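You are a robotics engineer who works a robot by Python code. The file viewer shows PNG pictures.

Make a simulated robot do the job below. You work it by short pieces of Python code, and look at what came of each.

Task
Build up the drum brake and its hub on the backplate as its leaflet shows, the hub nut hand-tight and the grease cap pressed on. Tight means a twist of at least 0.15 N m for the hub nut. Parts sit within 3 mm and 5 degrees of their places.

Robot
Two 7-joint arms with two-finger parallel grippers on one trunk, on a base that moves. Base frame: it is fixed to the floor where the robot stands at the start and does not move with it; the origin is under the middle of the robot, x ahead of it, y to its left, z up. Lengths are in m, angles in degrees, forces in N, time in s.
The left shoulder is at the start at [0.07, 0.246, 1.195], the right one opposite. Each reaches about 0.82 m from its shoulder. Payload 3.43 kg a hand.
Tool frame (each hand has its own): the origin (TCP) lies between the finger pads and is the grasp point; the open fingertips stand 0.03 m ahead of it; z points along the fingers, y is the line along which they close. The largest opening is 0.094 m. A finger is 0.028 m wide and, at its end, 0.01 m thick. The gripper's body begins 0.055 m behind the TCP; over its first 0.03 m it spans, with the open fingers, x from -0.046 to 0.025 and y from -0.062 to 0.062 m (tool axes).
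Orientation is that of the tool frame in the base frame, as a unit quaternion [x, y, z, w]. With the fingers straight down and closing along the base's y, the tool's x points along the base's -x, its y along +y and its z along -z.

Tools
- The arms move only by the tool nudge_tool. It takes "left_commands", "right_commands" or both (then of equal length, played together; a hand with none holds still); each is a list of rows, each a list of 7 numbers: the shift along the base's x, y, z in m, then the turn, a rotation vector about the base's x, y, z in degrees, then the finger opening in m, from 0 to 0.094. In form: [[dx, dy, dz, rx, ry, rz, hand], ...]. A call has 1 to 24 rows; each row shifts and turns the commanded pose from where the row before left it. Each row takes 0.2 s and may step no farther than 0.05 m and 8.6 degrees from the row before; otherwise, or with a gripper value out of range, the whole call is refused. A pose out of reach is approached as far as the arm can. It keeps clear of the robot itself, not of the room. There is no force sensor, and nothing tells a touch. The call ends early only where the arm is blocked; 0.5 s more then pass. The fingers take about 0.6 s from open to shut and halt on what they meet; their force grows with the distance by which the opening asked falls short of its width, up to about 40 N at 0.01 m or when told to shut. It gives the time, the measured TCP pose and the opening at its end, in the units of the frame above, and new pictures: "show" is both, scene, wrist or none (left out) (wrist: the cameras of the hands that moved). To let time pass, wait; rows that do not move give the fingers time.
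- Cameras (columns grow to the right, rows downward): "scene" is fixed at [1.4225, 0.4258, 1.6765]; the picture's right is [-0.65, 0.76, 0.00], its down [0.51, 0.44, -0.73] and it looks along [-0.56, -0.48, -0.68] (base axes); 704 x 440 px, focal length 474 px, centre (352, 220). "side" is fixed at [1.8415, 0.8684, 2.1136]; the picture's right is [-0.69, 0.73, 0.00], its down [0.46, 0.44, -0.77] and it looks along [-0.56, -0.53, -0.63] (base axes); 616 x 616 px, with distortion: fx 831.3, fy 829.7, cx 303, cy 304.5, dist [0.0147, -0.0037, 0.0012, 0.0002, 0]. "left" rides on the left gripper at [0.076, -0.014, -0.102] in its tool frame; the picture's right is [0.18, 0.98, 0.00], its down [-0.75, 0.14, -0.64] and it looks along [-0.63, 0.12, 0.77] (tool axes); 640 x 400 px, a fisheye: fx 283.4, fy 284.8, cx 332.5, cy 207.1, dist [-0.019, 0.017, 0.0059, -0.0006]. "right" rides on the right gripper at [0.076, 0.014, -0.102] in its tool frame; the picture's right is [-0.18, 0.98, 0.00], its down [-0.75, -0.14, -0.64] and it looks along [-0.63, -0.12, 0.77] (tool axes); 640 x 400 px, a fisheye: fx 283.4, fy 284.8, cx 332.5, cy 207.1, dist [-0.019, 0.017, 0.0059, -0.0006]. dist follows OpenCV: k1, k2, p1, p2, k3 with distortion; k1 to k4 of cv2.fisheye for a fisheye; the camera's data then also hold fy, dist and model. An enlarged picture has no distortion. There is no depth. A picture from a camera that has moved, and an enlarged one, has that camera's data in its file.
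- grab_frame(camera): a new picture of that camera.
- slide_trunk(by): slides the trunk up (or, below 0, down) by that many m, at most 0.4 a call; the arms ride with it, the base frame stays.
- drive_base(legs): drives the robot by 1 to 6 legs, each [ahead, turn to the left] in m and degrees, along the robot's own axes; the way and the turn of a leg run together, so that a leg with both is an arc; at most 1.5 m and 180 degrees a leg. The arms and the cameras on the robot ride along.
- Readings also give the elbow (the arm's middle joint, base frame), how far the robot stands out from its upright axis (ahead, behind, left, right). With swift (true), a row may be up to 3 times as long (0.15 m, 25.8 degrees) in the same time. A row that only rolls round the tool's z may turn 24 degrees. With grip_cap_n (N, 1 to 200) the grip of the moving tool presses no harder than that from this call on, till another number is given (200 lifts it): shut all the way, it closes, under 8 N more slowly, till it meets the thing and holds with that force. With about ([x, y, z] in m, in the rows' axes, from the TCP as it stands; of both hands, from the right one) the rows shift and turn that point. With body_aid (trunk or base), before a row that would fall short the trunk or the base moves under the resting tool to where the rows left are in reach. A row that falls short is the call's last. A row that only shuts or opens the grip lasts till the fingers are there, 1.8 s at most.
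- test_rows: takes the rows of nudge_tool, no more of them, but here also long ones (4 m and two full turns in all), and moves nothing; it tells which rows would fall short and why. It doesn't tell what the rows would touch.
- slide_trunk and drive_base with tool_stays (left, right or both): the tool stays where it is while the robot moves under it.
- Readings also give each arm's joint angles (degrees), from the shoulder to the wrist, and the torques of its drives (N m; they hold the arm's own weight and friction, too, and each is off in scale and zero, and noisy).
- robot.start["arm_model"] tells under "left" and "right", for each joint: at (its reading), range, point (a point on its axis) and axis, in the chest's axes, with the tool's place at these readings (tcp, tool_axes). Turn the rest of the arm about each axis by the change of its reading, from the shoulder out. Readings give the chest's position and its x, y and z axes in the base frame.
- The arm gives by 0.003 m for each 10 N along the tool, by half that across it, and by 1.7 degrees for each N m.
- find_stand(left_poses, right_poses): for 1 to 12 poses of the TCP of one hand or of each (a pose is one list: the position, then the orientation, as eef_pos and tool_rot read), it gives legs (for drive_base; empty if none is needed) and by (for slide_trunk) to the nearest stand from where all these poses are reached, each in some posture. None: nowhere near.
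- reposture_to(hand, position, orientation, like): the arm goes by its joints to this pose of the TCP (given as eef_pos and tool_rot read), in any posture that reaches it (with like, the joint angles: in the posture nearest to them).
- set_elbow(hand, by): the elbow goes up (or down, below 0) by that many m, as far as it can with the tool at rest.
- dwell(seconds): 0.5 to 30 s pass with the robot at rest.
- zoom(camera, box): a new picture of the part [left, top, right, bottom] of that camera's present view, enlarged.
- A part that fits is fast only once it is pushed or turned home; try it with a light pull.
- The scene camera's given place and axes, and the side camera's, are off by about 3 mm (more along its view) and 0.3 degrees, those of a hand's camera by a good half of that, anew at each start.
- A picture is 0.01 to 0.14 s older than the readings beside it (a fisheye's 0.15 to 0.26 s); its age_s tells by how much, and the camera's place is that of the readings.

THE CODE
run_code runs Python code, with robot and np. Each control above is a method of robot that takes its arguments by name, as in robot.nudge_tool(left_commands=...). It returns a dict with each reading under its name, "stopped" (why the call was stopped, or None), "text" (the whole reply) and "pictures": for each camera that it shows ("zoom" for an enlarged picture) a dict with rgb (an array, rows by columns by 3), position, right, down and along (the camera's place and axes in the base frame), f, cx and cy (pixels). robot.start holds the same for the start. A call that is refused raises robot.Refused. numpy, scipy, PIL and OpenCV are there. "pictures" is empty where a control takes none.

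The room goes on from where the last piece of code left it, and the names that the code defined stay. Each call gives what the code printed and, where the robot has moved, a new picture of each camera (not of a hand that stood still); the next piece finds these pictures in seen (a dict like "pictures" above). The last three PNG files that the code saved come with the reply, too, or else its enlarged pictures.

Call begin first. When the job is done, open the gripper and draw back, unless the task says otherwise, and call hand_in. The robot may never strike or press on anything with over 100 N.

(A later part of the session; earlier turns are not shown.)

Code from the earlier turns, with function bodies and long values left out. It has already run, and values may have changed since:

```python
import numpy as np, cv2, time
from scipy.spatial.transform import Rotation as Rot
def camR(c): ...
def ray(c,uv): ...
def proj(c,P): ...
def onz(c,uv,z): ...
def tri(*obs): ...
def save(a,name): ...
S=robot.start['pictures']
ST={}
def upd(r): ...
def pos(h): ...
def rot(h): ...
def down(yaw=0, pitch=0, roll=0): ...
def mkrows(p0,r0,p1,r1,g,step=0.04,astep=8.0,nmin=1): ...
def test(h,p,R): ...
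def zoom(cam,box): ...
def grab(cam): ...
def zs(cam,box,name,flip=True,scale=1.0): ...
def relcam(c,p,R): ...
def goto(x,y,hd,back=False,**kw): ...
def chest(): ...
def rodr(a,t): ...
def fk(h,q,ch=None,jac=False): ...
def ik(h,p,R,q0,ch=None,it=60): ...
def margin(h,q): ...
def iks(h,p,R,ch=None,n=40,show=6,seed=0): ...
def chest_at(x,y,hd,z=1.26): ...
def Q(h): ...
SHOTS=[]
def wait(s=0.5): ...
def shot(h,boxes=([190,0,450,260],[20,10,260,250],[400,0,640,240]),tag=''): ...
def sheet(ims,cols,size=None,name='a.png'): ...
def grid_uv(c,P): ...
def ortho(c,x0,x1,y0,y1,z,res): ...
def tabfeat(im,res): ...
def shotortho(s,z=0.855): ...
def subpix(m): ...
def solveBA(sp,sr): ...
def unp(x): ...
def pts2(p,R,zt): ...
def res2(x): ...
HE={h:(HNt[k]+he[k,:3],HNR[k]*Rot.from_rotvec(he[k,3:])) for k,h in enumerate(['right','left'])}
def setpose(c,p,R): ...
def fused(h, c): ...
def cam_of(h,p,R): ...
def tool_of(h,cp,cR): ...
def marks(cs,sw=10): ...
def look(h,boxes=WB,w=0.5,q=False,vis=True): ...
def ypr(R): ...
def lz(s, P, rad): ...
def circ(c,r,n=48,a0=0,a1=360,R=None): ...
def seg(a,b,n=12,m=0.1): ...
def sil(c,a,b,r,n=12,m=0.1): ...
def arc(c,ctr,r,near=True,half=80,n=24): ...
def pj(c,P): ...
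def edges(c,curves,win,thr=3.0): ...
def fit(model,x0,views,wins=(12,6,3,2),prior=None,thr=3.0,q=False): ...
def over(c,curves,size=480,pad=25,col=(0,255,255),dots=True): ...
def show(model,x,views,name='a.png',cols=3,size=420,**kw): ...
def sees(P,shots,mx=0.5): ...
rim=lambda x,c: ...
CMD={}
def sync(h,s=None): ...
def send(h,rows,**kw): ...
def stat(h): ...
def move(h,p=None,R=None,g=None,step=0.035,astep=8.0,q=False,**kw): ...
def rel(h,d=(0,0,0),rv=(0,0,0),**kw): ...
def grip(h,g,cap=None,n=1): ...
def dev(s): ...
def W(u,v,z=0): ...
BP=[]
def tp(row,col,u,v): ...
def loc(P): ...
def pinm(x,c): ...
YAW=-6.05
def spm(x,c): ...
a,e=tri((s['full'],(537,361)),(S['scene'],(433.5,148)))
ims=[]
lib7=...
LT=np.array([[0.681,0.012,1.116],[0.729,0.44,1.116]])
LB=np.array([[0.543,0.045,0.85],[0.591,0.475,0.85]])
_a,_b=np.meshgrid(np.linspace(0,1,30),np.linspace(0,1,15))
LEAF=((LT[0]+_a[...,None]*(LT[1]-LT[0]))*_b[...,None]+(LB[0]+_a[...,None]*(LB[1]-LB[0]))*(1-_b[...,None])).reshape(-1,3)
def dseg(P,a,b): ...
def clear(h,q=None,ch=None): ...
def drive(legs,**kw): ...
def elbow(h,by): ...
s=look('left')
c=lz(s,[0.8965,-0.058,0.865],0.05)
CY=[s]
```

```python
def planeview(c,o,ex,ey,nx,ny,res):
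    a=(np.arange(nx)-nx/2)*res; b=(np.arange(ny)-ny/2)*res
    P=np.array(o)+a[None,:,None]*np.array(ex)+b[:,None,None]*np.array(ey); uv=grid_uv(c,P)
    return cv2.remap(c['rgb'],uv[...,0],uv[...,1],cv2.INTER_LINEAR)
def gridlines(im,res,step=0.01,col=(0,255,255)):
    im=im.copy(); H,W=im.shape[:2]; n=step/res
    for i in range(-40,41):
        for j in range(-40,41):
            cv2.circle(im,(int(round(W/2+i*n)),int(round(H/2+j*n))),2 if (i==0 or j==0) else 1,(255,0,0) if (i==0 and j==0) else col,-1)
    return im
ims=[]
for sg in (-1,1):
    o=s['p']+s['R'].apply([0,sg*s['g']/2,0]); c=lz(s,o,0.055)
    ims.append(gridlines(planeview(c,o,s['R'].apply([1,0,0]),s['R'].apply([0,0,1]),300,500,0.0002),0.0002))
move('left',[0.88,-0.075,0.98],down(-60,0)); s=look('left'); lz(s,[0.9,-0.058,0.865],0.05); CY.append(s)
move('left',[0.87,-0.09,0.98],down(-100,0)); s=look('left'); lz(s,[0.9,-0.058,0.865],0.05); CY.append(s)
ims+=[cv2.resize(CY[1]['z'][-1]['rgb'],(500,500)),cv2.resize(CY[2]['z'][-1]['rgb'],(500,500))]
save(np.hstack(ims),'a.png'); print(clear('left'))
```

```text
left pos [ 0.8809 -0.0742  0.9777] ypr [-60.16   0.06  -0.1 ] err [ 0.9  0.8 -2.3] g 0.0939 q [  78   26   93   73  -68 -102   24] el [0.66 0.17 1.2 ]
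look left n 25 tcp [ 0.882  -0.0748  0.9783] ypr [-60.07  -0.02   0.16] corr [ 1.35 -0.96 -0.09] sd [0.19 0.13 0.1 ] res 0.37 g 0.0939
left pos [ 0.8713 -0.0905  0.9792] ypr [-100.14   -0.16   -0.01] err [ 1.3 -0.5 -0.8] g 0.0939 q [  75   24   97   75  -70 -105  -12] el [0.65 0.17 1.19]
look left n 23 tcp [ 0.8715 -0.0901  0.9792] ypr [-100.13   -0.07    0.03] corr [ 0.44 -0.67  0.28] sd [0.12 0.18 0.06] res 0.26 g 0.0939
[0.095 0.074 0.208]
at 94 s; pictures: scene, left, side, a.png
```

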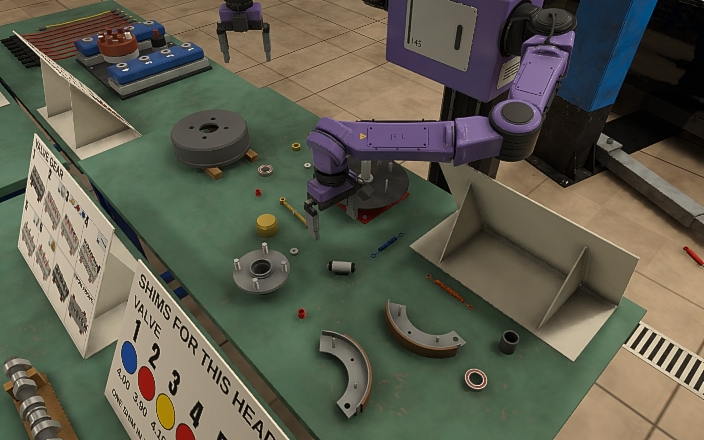

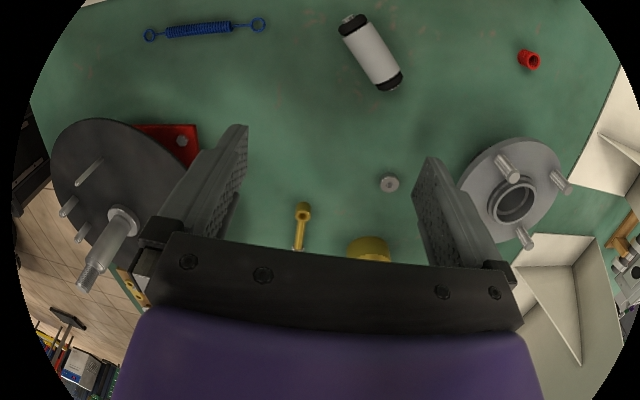

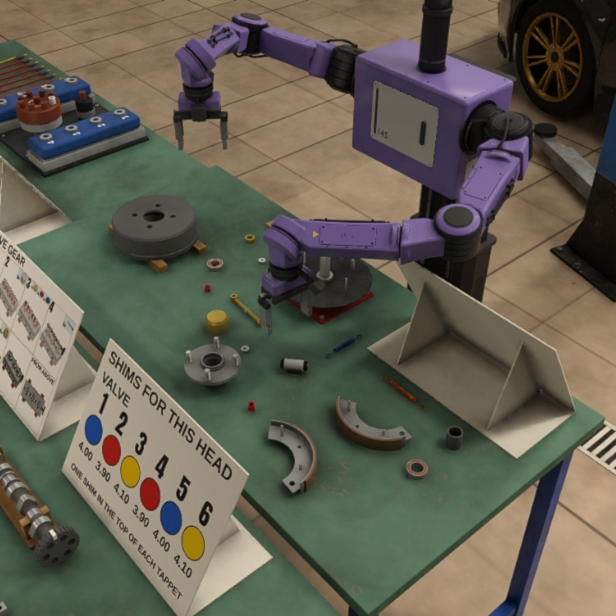

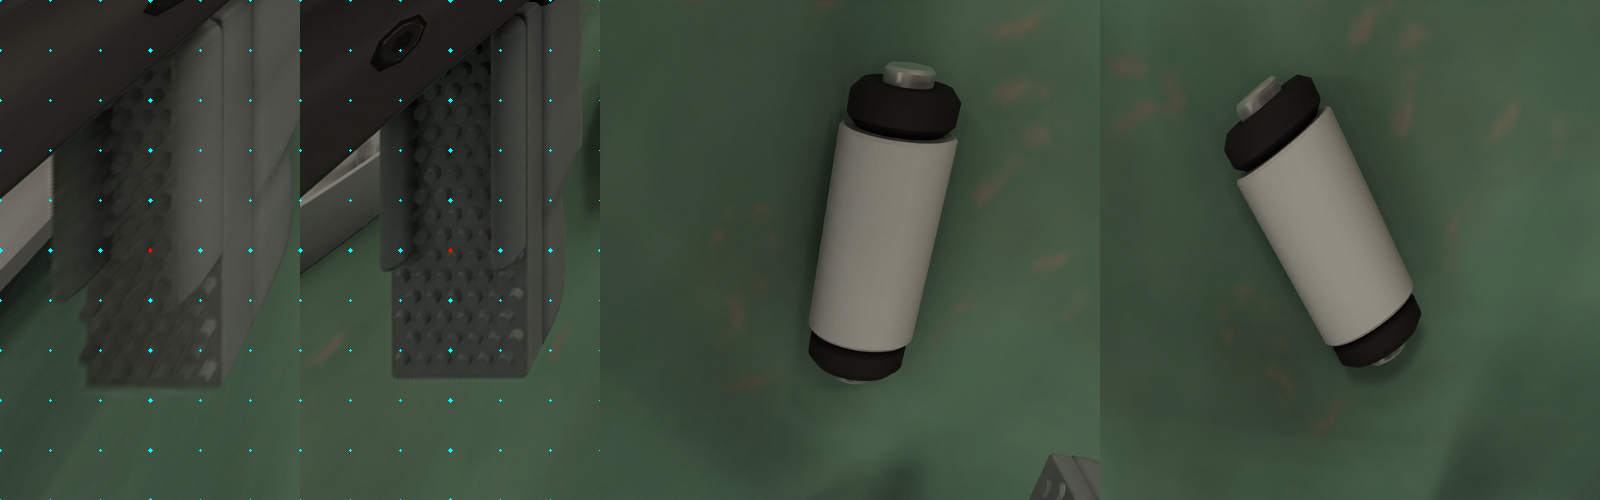

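```python
move('left',[0.87,-0.09,1.0]); elbow('left',0.09); print(clear('left'))
def cylm(x,c):
    a=np.array([np.cos(x[3]),np.sin(x[3]),0]); ctr=np.array(x[:3]); Rr=Rot.from_matrix(np.c_[[0,0,1],np.cross(a,[0,0,1]),a])
    return sil(c,ctr-a*x[5],ctr+a*x[5],x[4],16)+[circ(ctr+sg*a*x[5],x[4]-0.0003,12,-45,45,Rr) for sg in (-1,1)]
V=[s['z'][-1] for s in CY]
p0,e=tri((V[0],(408,372)),(V[1],((884-600)*1.28,238*1.28)),(V[2],((1326-1100)*1.28,228*1.28))); print(p0,e)
xc=fit(cylm,[*p0,np.radians(124),0.011,0.021],V,wins=(25,12,6,3,2),prior=[1,1,1,1,1,1]); print(np.degrees(xc[3]))
show(cylm,xc,V,pad=80)
PADS={}
for h in ['left','right']:
    PADS[h]=[]
    for g in [0.094,0.07,0.05,0.03,0.014]:
        grip(h,g); wait(0.5); gg=ST[h+'_grip_width']
        s=dict(h=h,cp=HE[h][0],cR=HE[h][1],full=setpose(grab(h),*HE[h]),z=[])
        for sg in (-1,1):
            if abs(sg*gg/2-HE[h][0][1])>0.015 and sg*(sg*gg/2-HE[h][0][1])>0:
                c=lz(s,[0,sg*gg/2,0.02],0.025); c['sg']=sg; c['g']=gg; PADS[h].append(c)
    grip(h,0.094)
def padm(x,c):
    y=c['sg']*(c['g']/2+x[3])+x[1]; P=lambda a,b:[x[0]+a*x[4],y,b]
    return [seg(P(-1,x[2]),P(1,x[2]),14,0.12),seg(P(1,0.008),P(1,x[2]),10,0.12),seg(P(-1,0.012),P(-1,x[2]),10,0.12)]
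ims=[]
for h in PADS:
    x=fit(padm,[0,0,0.0285,0.001,0.0137],PADS[h],wins=(12,6,3,2),thr=1.5); ims+=[over(c,padm(x,c),200) for c in PADS[h]]
sheet(ims,7,None,'b.png')
```

```text
left pos [ 0.872  -0.0897  0.9992] ypr [-100.14   -0.18    0.15] err [ 2.   0.3 -0.8] g 0.0939 q [  76   25   98   75  -68 -108  -11] el [0.65 0.16 1.2 ]
left pos [ 0.8723 -0.0901  0.9995] ypr [-99.98  -0.09   0.07] err [-0.  -0.5  0. ] g 0.0939 q [ 99  22  64  76 -51 -84 -21] el [0.66 0.15 1.29]
[0.18  0.145 0.21 ]
[ 0.8558 -0.0161  1.0361] [0.0137 0.012  0.0201]
<string>:63: RuntimeWarning: invalid value encountered in sqrt
fit [0.80861, -0.04519, 1.07755, 2.05039, 0.00371, 0.00174] sd [ 2.73  2.4   2.29 24.61  1.96  0.29] n 11 / 168 med px 0.07
117.47874491729382
left grip 0.0939
left grip 0.07
left grip 0.0497
left grip 0.03
left grip 0.0138
left grip 0.0942
right grip 0.0939
right grip 0.07
right grip 0.0497
right grip 0.0303
right grip 0.0139
right grip 0.0938
fit [-0.00014, 0.00064, 0.0286, 0.00084, 0.0137] sd [0.03 0.01 0.04 0.01 0.01] n 230 / 238 med px 0.40
fit [0.0005, -0.00013, 0.02775, 0.00065, 0.01392] sd [0.03 0.01 0.05 0.01 0.01] n 218 / 238 med px 0.63
at 109 s; pictures: scene, left, side, a.png, b.png
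```

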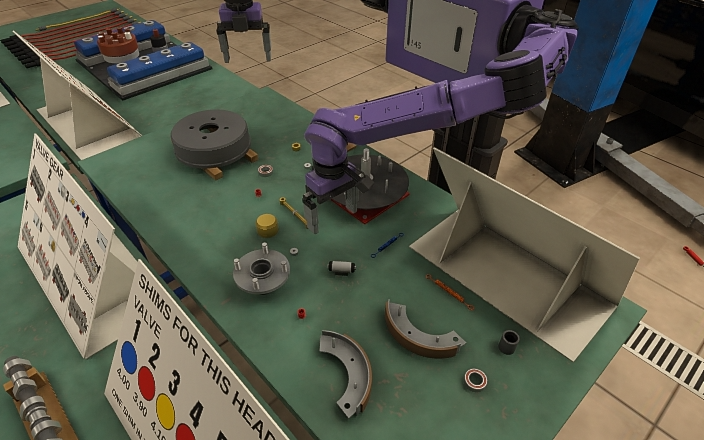

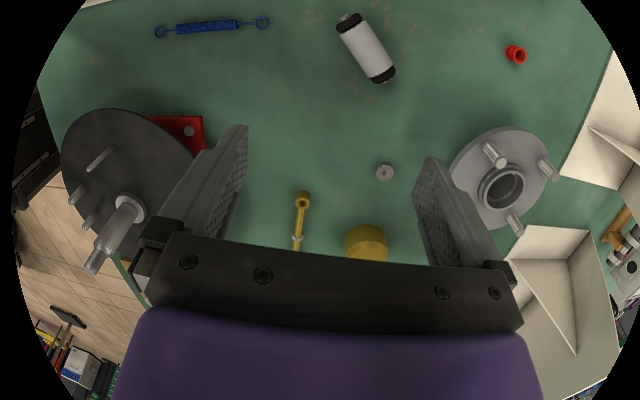

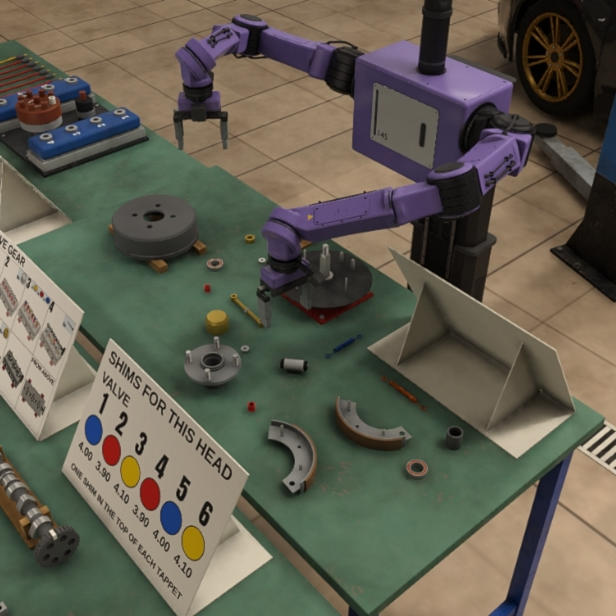

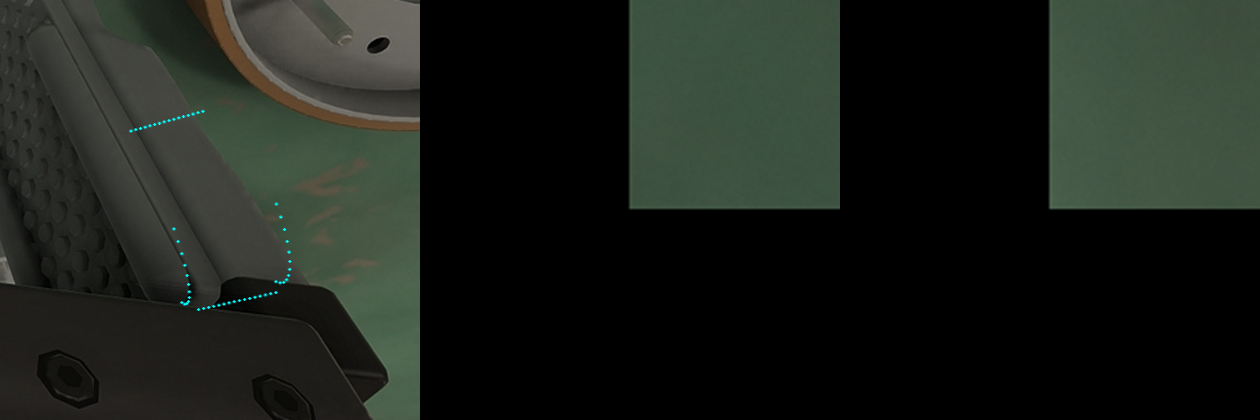

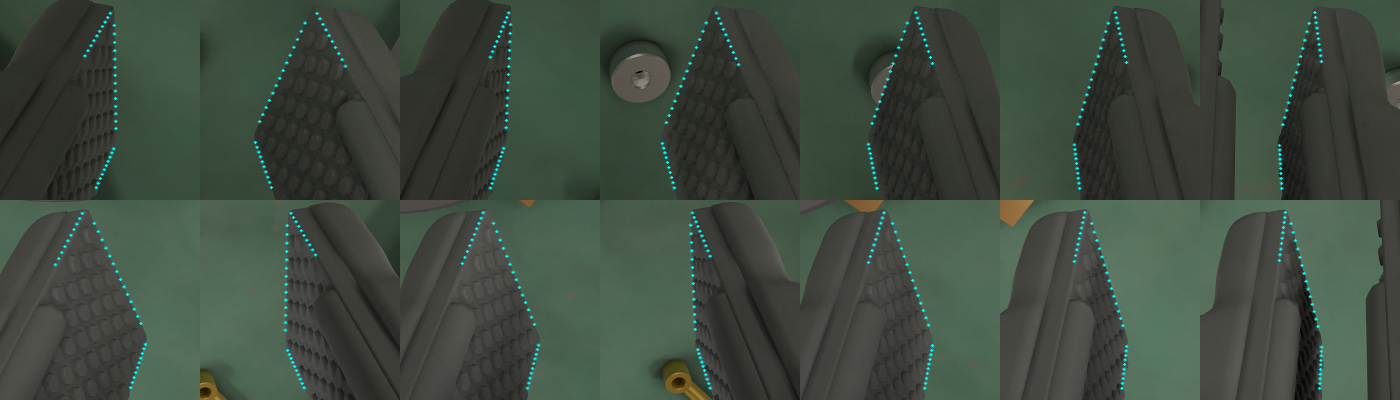

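```python
HE['left']=(HE['left'][0]-np.array([-0.00014,0.00064,0.0001]),HE['left'][1])
HE['right']=(HE['right'][0]-np.array([0.0005,-0.00013,-0.00075]),HE['right'][1])
V=[s['z'][3] for s in CY]
p0,e=tri((V[0],(408,372)),(V[1],((884-600)*1.28,238*1.28)),(V[2],((1326-1100)*1.28,228*1.28))); print(p0,e)
xc=fit(cylm,[*p0,np.radians(124),0.011,0.021],V,wins=(25,12,6,3,2),prior=[1,1,1,1,1,1]); print(np.degrees(xc[3]))
show(cylm,xc,V,pad=80)
```

```text
[ 0.8987 -0.0432  0.8699] [0.0005 0.001  0.0008]
fit [0.89811, -0.0437, 0.87096, 2.18242, 0.01202, 0.02107] sd [0.02 0.01 0.05 0.8  0.01 0.01] n 168 / 168 med px 0.09
125.0435653262132
at 109 s; pictures: a.png
```

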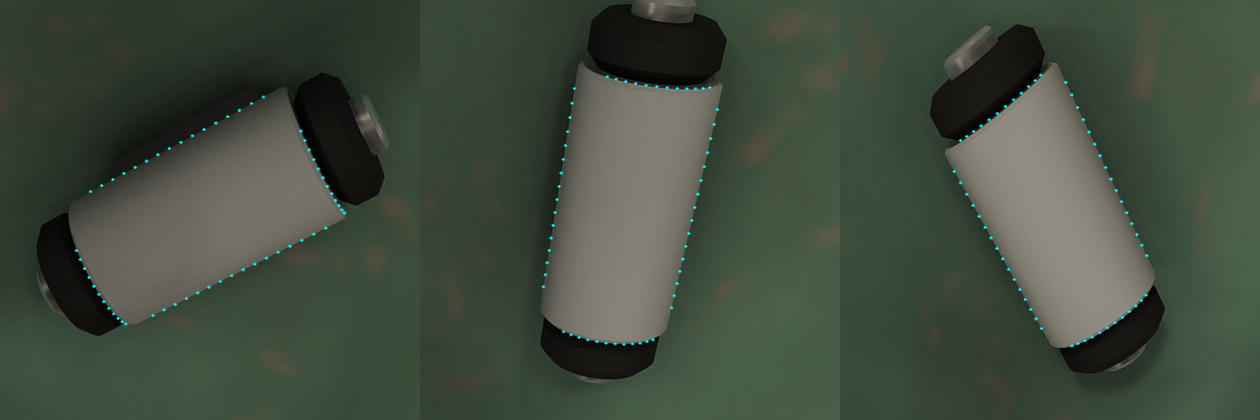

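```python
def servo(h,p,R,tol=0.0003,atol=0.15,n=4,q=True,**kw):
    p=np.array(p,float)
    for i in range(n+1):
        s=look(h,q=q); e=p-s['p']; er=(R*s['R'].inv()).as_rotvec(degrees=True)
        print('  servo n',s['n'],'err mm',(e*1000).round(2),'deg',er.round(2))
        if (np.abs(e).max()<tol and np.abs(er).max()<atol) or i==n: break
        if np.linalg.norm(e)>0.008: raise RuntimeError('servo error too large')
        rel(h,e,er,q=True,**kw)
    return s
Rg=down(-54.96,0,-8); Pcyl=np.array(xc[:3]); pg=Pcyl-Rg.apply([0,0,0.020])
move('left',pg+[0,0,0.09],Rg,g=0.05); print(clear('left'))
move('left',pg+[0,0,0.035]); print(clear('left'))
s=servo('left',pg+[0,0,0.035],Rg)
```

```text
left pos [ 0.8989 -0.0442  0.9798] ypr [-55.04  -0.17  -8.1 ] err [-1.5 -2.1 -1. ] g 0.0505 q [ 97  22  60  63 -38 -84   7] el [0.67 0.16 1.28]
[0.172 0.139 0.229]
left pos [ 0.8996 -0.0426  0.9262] ypr [-55.04  -0.17  -8.1 ] err [-0.8 -0.5  0.4] g 0.0505 q [ 91  19  58  58 -40 -79   3] el [0.67 0.14 1.25]
[0.143 0.106 0.235]
  servo n 20 err mm [-1.4  -0.33 -0.27] deg [-0.03  0.01  0.07]
  servo n 19 err mm [ 0.15 -0.17 -0.02] deg [-0.04  0.01  0.07]
at 113 s; pictures: scene, left, side, 315_zoom.png, 316_zoom.png, 317_zoom.png
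```

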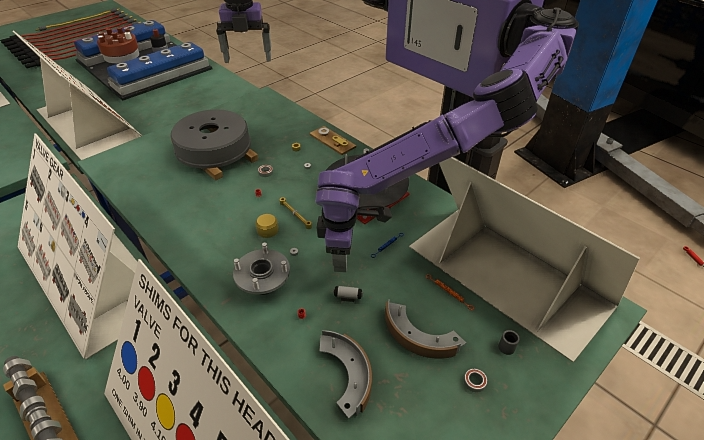

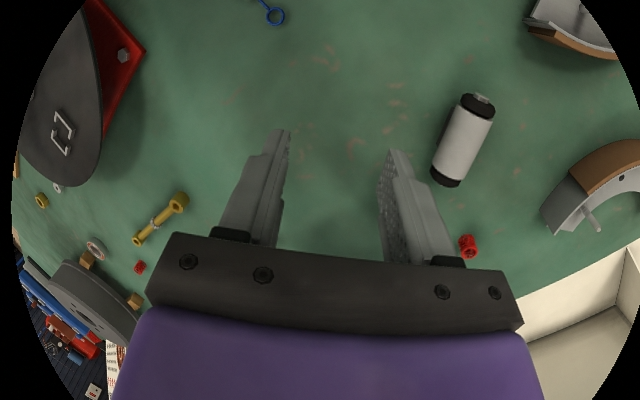

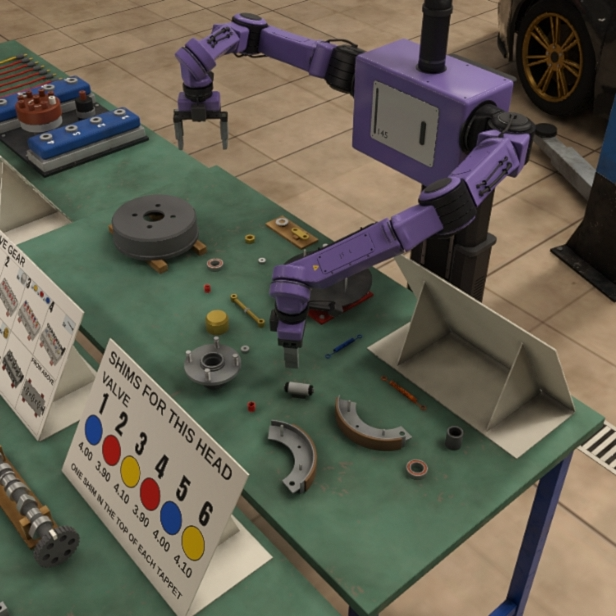

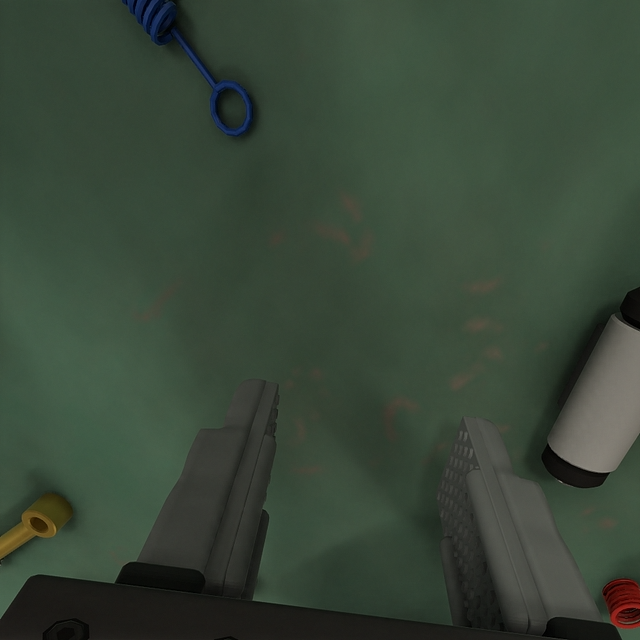

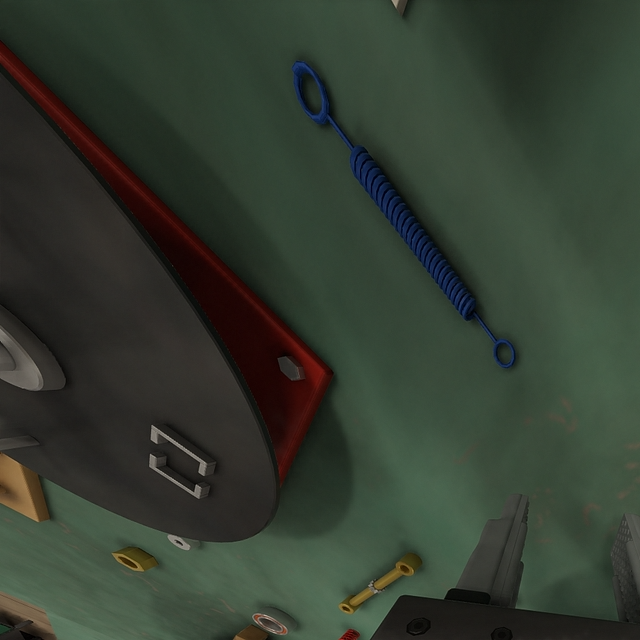

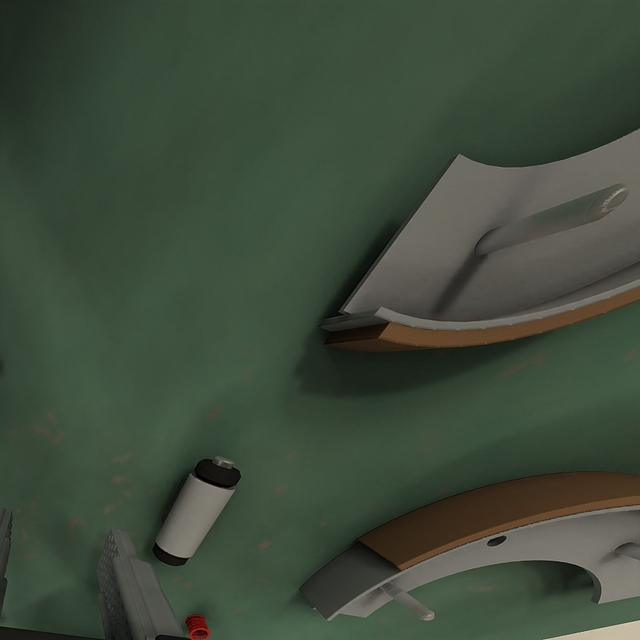

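```python
p1=onz(s['full'],(463,140),0.871); print(p1)
move('left',CMD['left'][0]+[0,0,0.06],down(-55,0,0)); CY=[]
s=look('left'); lz(s,p1,0.05); CY.append(s)
move('left',[p1[0]-0.03,p1[1],0.98],down(-10,10)); s=look('left'); lz(s,p1,0.05); CY.append(s); print(clear('left'))
V=[s['z'][3] for s in CY]
sheet(V,2,(500,500))
```

```text
[0.9433 0.0156 0.871 ]
left pos [ 0.8968 -0.0428  0.9832] ypr [-55.03   0.15   0.21] err [-2.2 -0.4 -2.3] g 0.0505 q [102  23  55  72 -47 -77  13] el [0.66 0.16 1.3 ]
look left n 24 tcp [ 0.8987 -0.0419  0.9835] ypr [-55.04   0.24   0.11] corr [1.99 0.12 0.01] sd [0.18 0.13 0.11] res 0.36 g 0.0505
left pos [0.9126 0.0154 0.9806] ypr [-10.03  10.13   0.08] err [-0.7 -0.2  0.6] g 0.0505 q [109  30  44  81 -56 -60  52] el [0.64 0.2  1.33]
look left n 25 tcp [0.9144 0.0163 0.9805] ypr [-10.02  10.15  -0.01] corr [ 1.32  0.61 -0.32] sd [0.15 0.1  0.1 ] res 0.27 g 0.0505
[0.222 0.145 0.195]
at 117 s; pictures: scene, left, side, a.png
```

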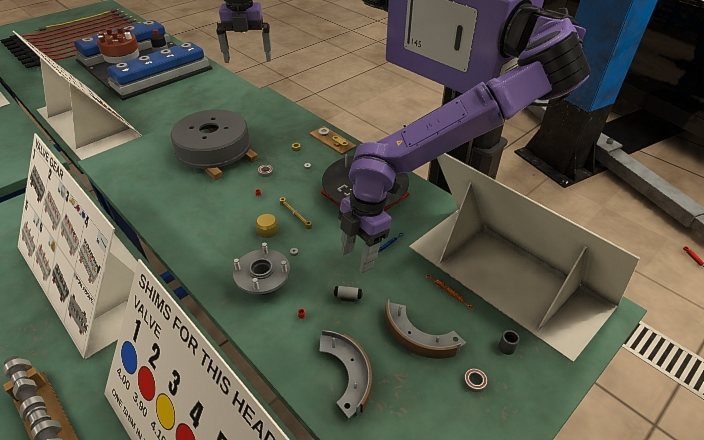

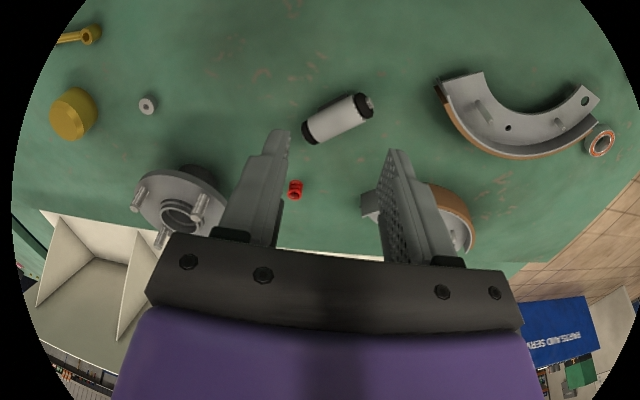

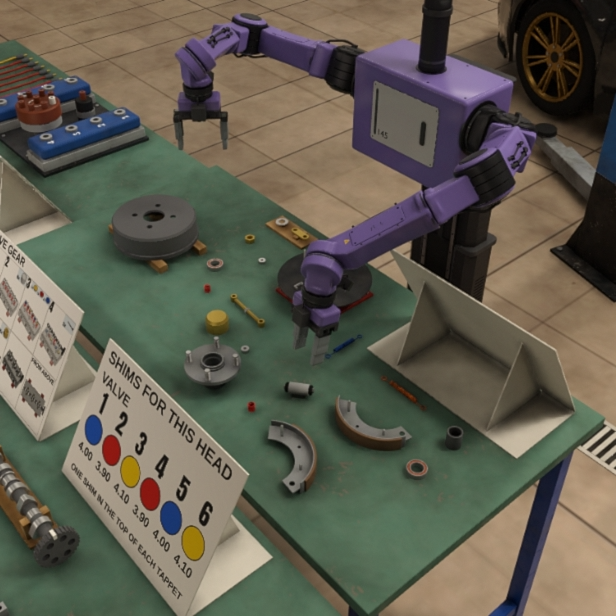

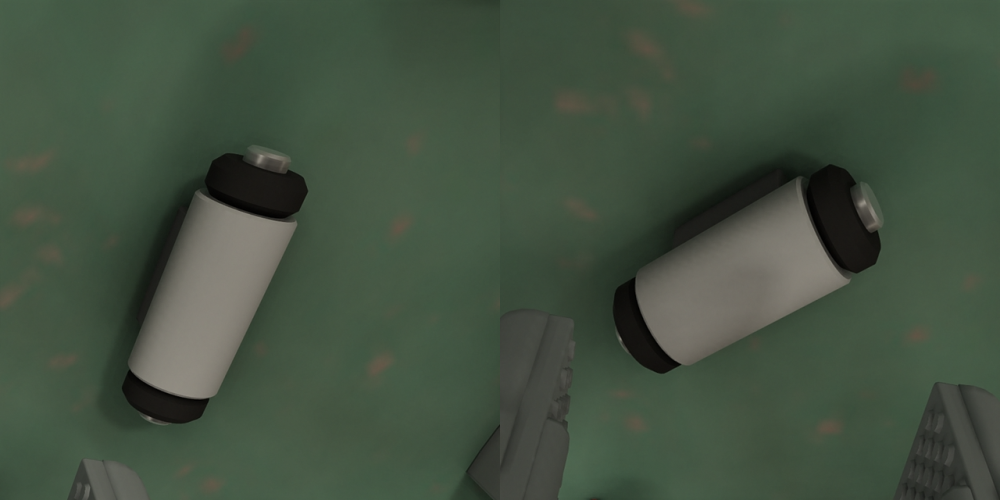

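```python
xc=fit(cylm,[*p1,np.radians(125),0.012,0.021],V,wins=(25,12,6,3,2),prior=[1,1,0.0005,1,0.0001,0.0001]); print(np.degrees(xc[3]))
drive([[0.05,0]])
Rg=down(np.degrees(xc[3])-180,0,-8); Pcyl=np.array(xc[:3]); pg=Pcyl-Rg.apply([0,0,0.020])
move('left',pg+[0,0,0.07],Rg,g=0.05); print(clear('left'))
move('left',pg+[0,0,0.035],step=0.012); print(clear('left'))
s=servo('left',pg+[0,0,0.035],Rg); c=lz(s,Pcyl,0.05); show(cylm,xc,[c],pad=100)
```

```text
fit [0.94416, 0.0145, 0.87011, 2.14731, 0.01207, 0.02117] sd [0.1  0.02 0.17 1.1  0.01 0.02] n 112 / 112 med px 0.10
123.0315912064065
drive None [0.3422, -0.1517, -4.5] chest [0.3383, -0.1497, 1.2612]
left pos [0.9493 0.0163 0.9591] ypr [-57.04   0.02  -8.21] err [ 2.8  0.3 -0.8] g 0.0505 q [ 97  30  56  67 -40 -81  -1] el [0.71 0.19 1.28]
[0.162 0.145 0.273]
left pos [0.9495 0.017  0.9273] ypr [-56.87   0.11  -8.16] err [3.  1.  2.4] g 0.0505 q [ 93  28  56  64 -41 -78  -4] el [0.71 0.18 1.26]
[0.146 0.13  0.276]
  servo n 18 err mm [-3.55 -1.78 -0.46] deg [ 0.16 -0.12 -0.04]
  servo n 17 err mm [-0.19  0.01  1.57] deg [-0.54  0.01 -0.05]
  servo n 16 err mm [ 0.27  0.67 -0.65] deg [ 0.14 -0.07 -0.09]
  servo n 17 err mm [-0.6  -0.01  0.59] deg [ 0.16 -0.08 -0.04]
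  servo n 17 err mm [-0.62 -0.06  0.54] deg [ 0.16 -0.07 -0.03]
at 128 s; pictures: scene, right, left, side, a.png
```

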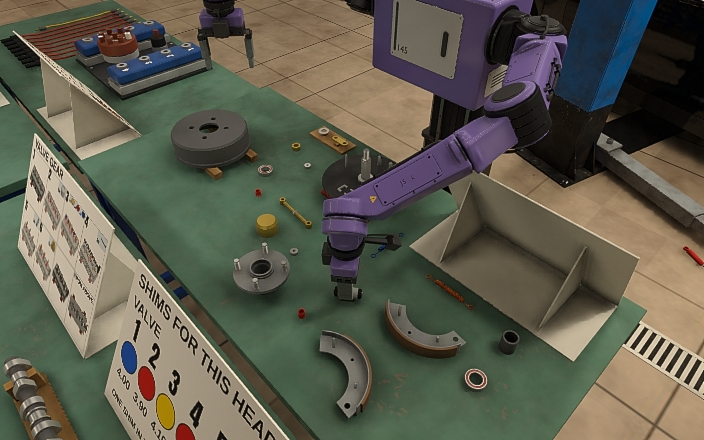

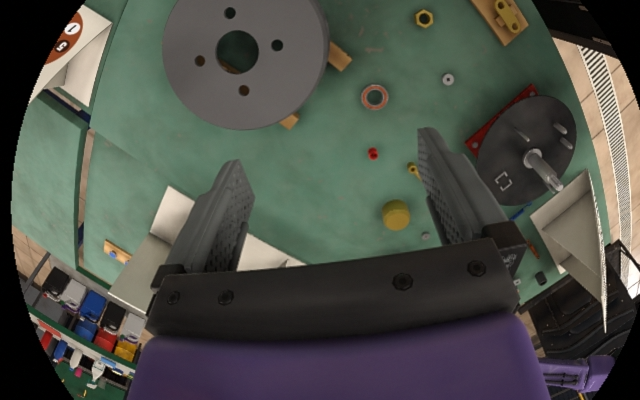

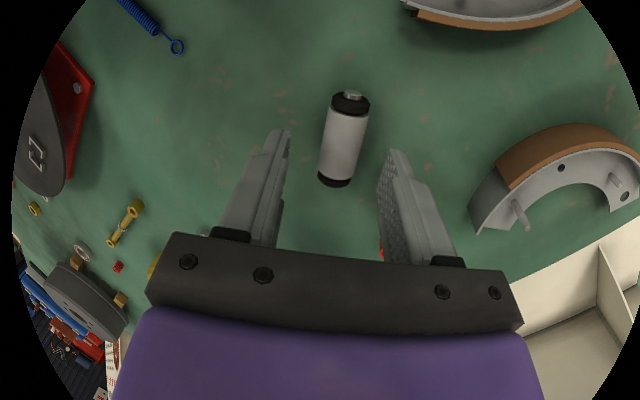

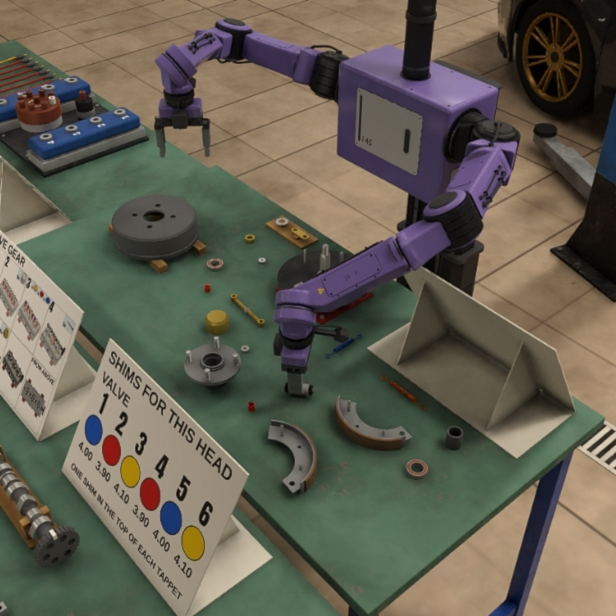

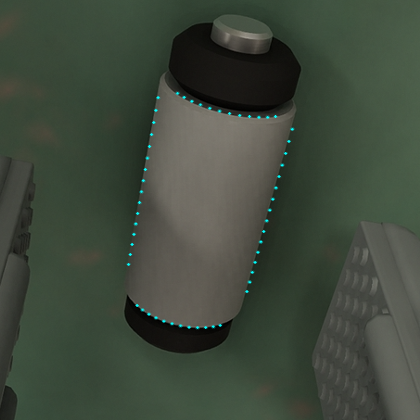

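```python
xc[2]=0.8708
xc=fit(cylm,xc,[c],wins=(12,6,3,2),prior=[1,1,0.0002,1,0.00002,0.00005]); print(np.degrees(xc[3]))
Rg=down(np.degrees(xc[3])-180,0,-8); Pcyl=np.array(xc[:3]); pg=Pcyl-Rg.apply([0,0,0.020])
def goto_from(s,p,R,**kw):
    h=s['h']; return rel(h,np.array(p)-s['p'],(R*s['R'].inv()).as_rotvec(degrees=True),**kw)
goto_from(s,pg,Rg,step=0.008)
s=look('left'); print('err',(pg-s['p'])*1000, 'in tool',s['R'].inv().apply(Pcyl-s['p'])*1000)
grip('left',0.03); grip('left',0.0,cap=20)
s=look('left'); c0=lz(s,Pcyl,0.045)
rel('left',[0,0,0.04],step=0.01)
s=look('left'); c1=lz(s,s['p']+s['R'].apply([0,0,0.02]),0.045)
sheet([c0,c1],2,(450,450))
```

```text
fit [0.94393, 0.01443, 0.87047, 2.1475, 0.01205, 0.02108] sd [0.04 0.07 0.16 1.27 0.01 0.03] n 56 / 56 med px 0.07
123.04254996071316
left pos [0.9435 0.0139 0.8914] ypr [-57.5   -0.12  -7.65] err [ 1.9 -0.9 -0.5] g 0.0505 q [ 89  26  56  62 -44 -74  -5] el [0.71 0.17 1.24]
look left n 14 tcp [0.9458 0.0148 0.891 ] ypr [-57.43  -0.01  -7.69] corr [2.06 0.04 0.33] sd [0.14 0.11 0.1 ] res 0.29 g 0.0505
err [ 0.4885  1.1091 -0.7062] in tool [ 0.6463  0.9851 20.5647]
left grip 0.03
left grip 0.0231
look left n 15 tcp [0.9458 0.0152 0.8906] ypr [-57.45  -0.04  -7.76] corr [2.24 0.08 0.15] sd [0.14 0.09 0.09] res 0.36 g 0.023
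left pos [0.9451 0.0127 0.9319] ypr [-57.4   -0.02  -7.6 ] err [ 3.5 -2.1  0. ] g 0.023 q [ 94  29  57  66 -43 -78  -2] el [0.71 0.19 1.26]
look left n 16 tcp [0.9459 0.0146 0.9316] ypr [-57.42   0.    -7.65] corr [ 1.49  0.69 -0.71] sd [0.17 0.11 0.12] res 0.33 g 0.023
at 133 s; pictures: scene, left, side, a.png
```

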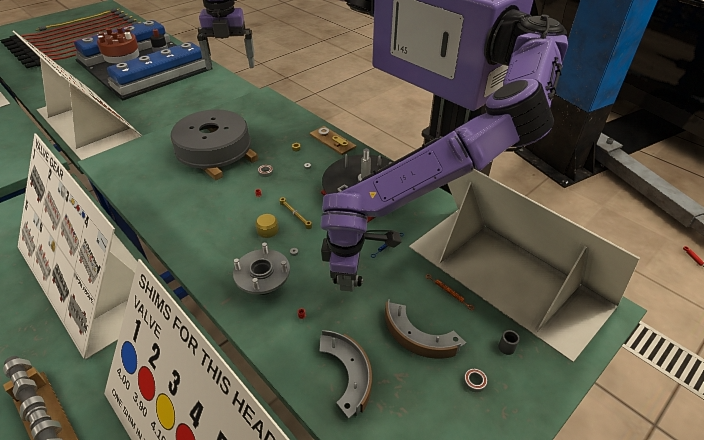

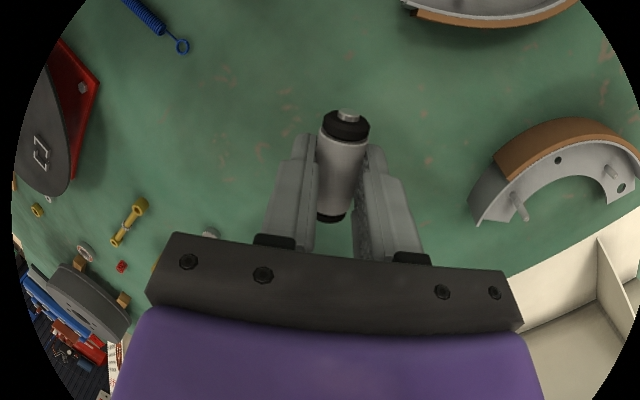

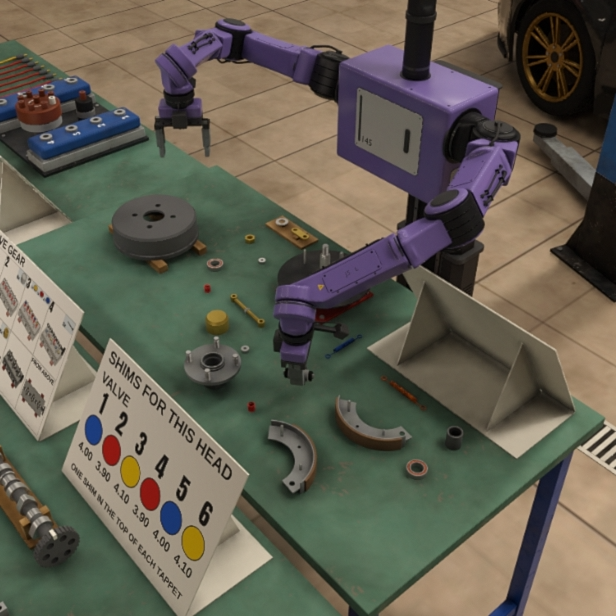

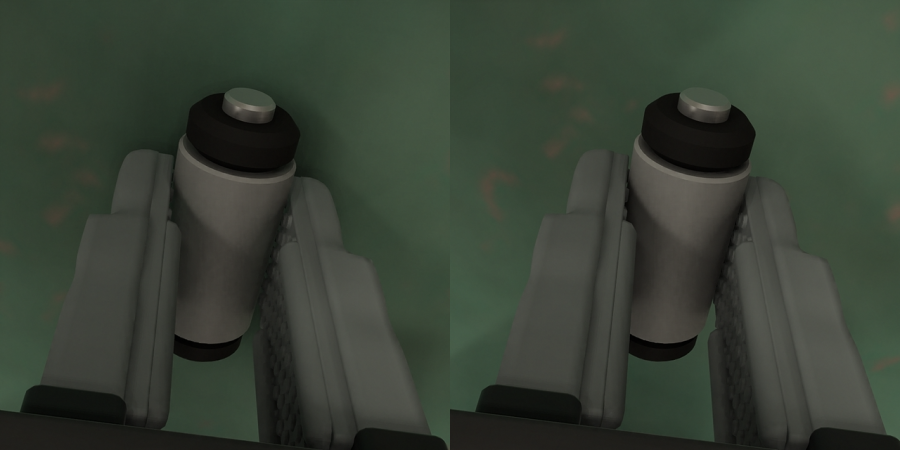

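```python
def obspose(h,T,az,el,dist,off=28):
    R=down(az,90-el-off); d=np.array([np.cos(np.radians(el))*np.cos(np.radians(az)),np.cos(np.radians(el))*np.sin(np.radians(az)),-np.sin(np.radians(el))])
    return np.array(T)-dist*d-R.apply(HE[h][0]),R
move('left',[0.92,-0.05,1.06]); print(clear('left'))
drive([[-0.09,0]])
SEAT=W(0.070,0,0.0205)
Rg=down(YAW-90,0,-7.7); pg=SEAT-Rg.apply([0.0006,0,0.0205])
move('left',pg+[0,0,0.10],Rg); print(clear('left'))
move('left',pg+[0,0,0.02],step=0.02); print(clear('left'))
p,R=obspose('right',SEAT,125,22,0.30); print(p)
iks('right',p,R,show=2)
move('right',[0.76,-0.45,1.12],down(90,15)); move('right',p,R)
sl=look('left'); sr=look('right')
V=[lz(sl,SEAT+[0,0,0.01],0.045),lz(sr,SEAT+[0,0,0.01],0.045)]
sheet(V,2)
```

```text
left pos [ 0.9197 -0.0528  1.0606] ypr [-57.4   -0.07  -7.75] err [-0.3 -2.8  0.6] g 0.023 q [110  27  58  77 -33 -89  13] el [0.7  0.18 1.34]
[0.215 0.209 0.245]
drive None [0.2522, -0.138, -4.7] chest [0.2521, -0.1412, 1.2633]
left pos [ 0.7214 -0.1899  1.044 ] ypr [-96.     0.06  -7.3 ] err [-0.3 -1.7  2.9] g 0.023 q [106  11  65  86 -38 -88   0] el [0.62 0.1  1.33]
[0.231 0.177 0.205]
left pos [ 0.7223 -0.1892  0.9618] ypr [-96.1   -0.08  -7.64] err [ 0.6 -1.   0.7] g 0.023 q [ 98   9  61  82 -47 -80  -3] el [0.63 0.09 1.29]
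[0.186 0.12  0.208]
[ 0.8203 -0.3047  1.0056]
  margin 36 [ 78.  17.  93.  38.  83. 117.  31.] elbow [ 0.566 -0.471  1.205]
  margin 36 [ 78.  17.  94.  38.  81. 117.  31.] elbow [ 0.565 -0.47   1.203]
right pos [ 0.7596 -0.4515  1.1224] ypr [89.65 15.11  0.21] err [-0.4 -1.5  2.4] g 0.0938 q [  97   59   88   93  -40 -104  -27] el [ 0.45 -0.64  1.28]
right pos [ 0.8171 -0.3067  1.0065] ypr [125.07  40.35   0.28] err [-3.2 -2.   0.9] g 0.0938 q [  78   21   94   45  -22 -115  -69] el [ 0.56 -0.49  1.2 ]
look left n 18 tcp [ 0.7226 -0.1884  0.9625] ypr [-96.11   0.03  -7.57] corr [ 0.1   0.09 -0.34] sd [0.14 0.17 0.09] res 0.29 g 0.023
look right n 35 tcp [ 0.8178 -0.3078  1.0067] ypr [124.86  40.1    0.13] corr [ 1.05 -0.44 -0.47] sd [0.12 0.07 0.09] res 0.32 g 0.0938
at 146 s; pictures: scene, right, left, side, a.png
```

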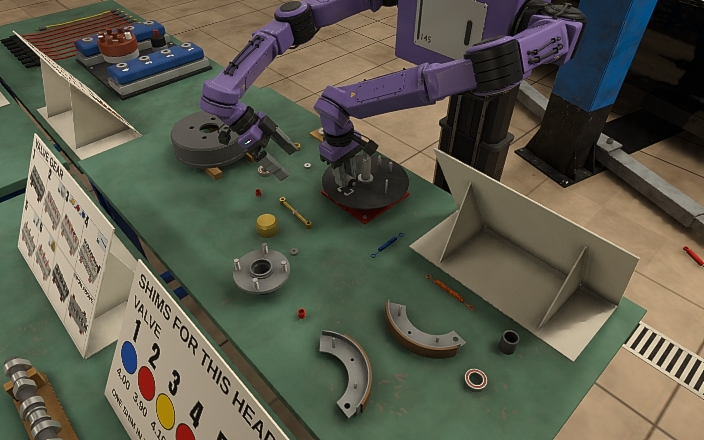

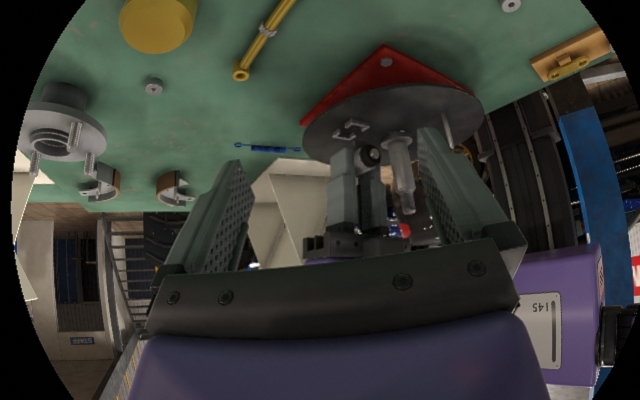

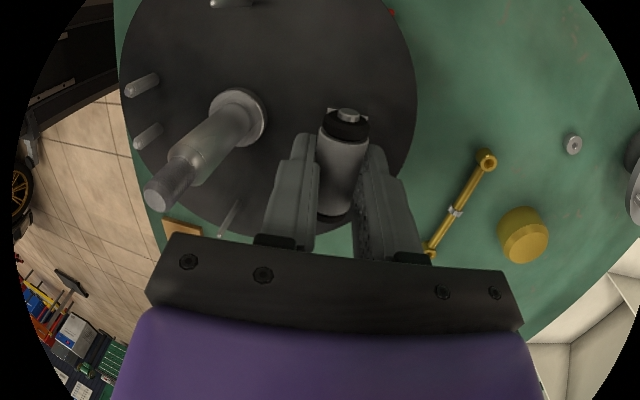

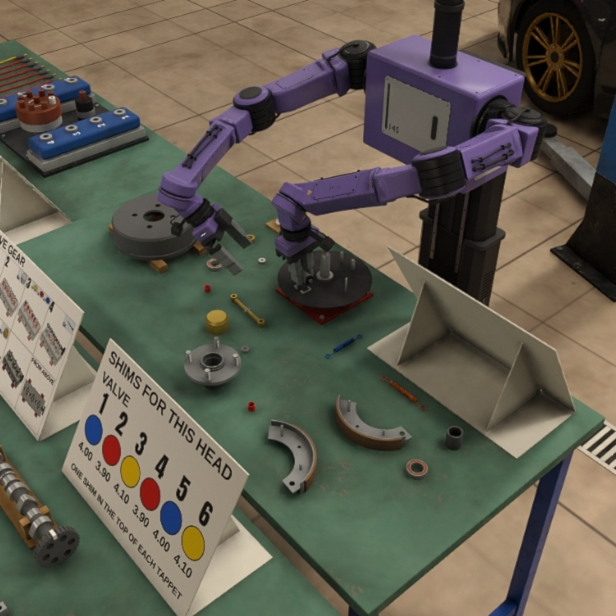

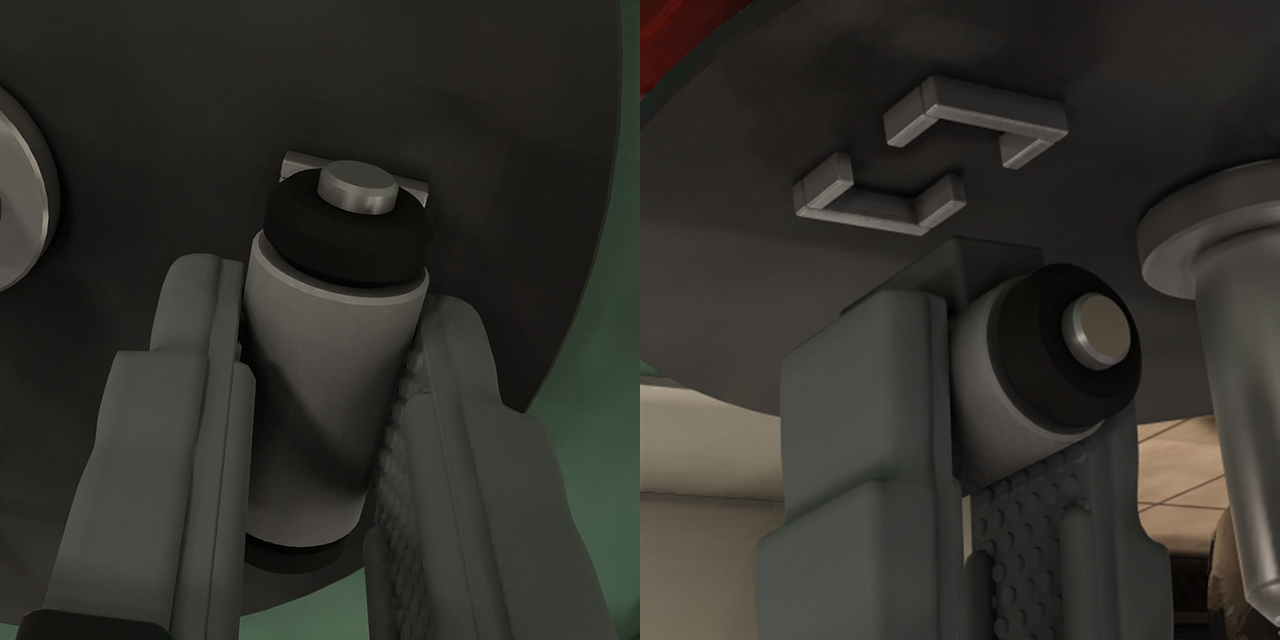

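```python
def seatm(x,c):
    u,v,z,a,b,t=x; P=lambda i,j:W(u+i,v+j,z)
    L=[]
    for sg in (1,-1):
        L+=[seg(P(-a,sg*b),P(a,sg*b),8,0.15),seg(P(-a-t,sg*(b+t)),P(a+t,sg*(b+t)),8,0.15)]
        for s2 in (1,-1): L+=[seg(P(s2*a,sg*b),P(s2*a,sg*0.007),4,0.2),seg(P(s2*(a+t),sg*b),P(s2*(a+t),sg*0.007),4,0.2)]
    return L
xs_=fit(seatm,[0.070,-0.0003,0.004,0.0093,0.0158,0.003],[s_['f'][5] for s_ in BP[:4]],wins=(4,3,2),thr=2)
def pist(x,c):
    a=np.array([np.cos(x[3])*np.cos(x[4]),np.sin(x[3])*np.cos(x[4]),np.sin(x[4])]); ctr=np.array(x[:3]); b=np.cross(a,[0,0,1]); b/=np.linalg.norm(b); Rr=Rot.from_matrix(np.c_[np.cross(b,a),np.cross(a,np.cross(b,a)),a])
    sg=np.sign((c['position']-ctr)@a)
    return [circ(ctr+sg*a*x[5],x[6],24,R=Rr),circ(ctr+sg*a*0.0211,0.012,16,-55,55,Rr)]+([circ(ctr-sg*a*0.0207,0.012,10,-35,35,Rr)] if sg>0 else [])
xp=fit(pist,[*(sl['p']+sl['R'].apply([0.0006,0,0.0205])),np.radians(YAW+90),0,0.0315,0.0045],V,wins=(12,6,3,2),prior=[1,1,1,1,0.01,1,1])
print('cyl local',loc(xp[:3]),np.degrees(xp[3])-90-YAW,'in tool',sl['R'].inv().apply(xp[:3]-sl['p']))
for uv in [(315,237),(400,247),(202,311)]: print(loc(onz(V[1],uv,xp[2]-0.0205)))
sheet([over(c,pist(xp,c)+seatm(xs_,c),560) for c in V],2)
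```

```text
fit [0.07001, 5e-05, 0.00505, 0.00935, 0.01574, 0.00295] sd [0.01 0.01 0.03 0.01 0.01 0.01] n 156 / 256 med px 0.36
fit [0.71993, -0.18792, 0.94233, 1.46885, -0.00761, 0.03165, 0.00502] sd [0.03 0.04 0.04 1.16 1.66 0.03 0.02] n 73 / 90 med px 0.27
cyl local [ 0.0709 -0.0005  0.042 ] 0.2090650633723099 in tool [ 0.0002 -0.0001  0.0203]
[ 0.077  -0.0125  0.0215]
[ 0.0623 -0.0136  0.0215]
[0.0776 0.0151 0.0215]
at 146 s; pictures: a.png
```

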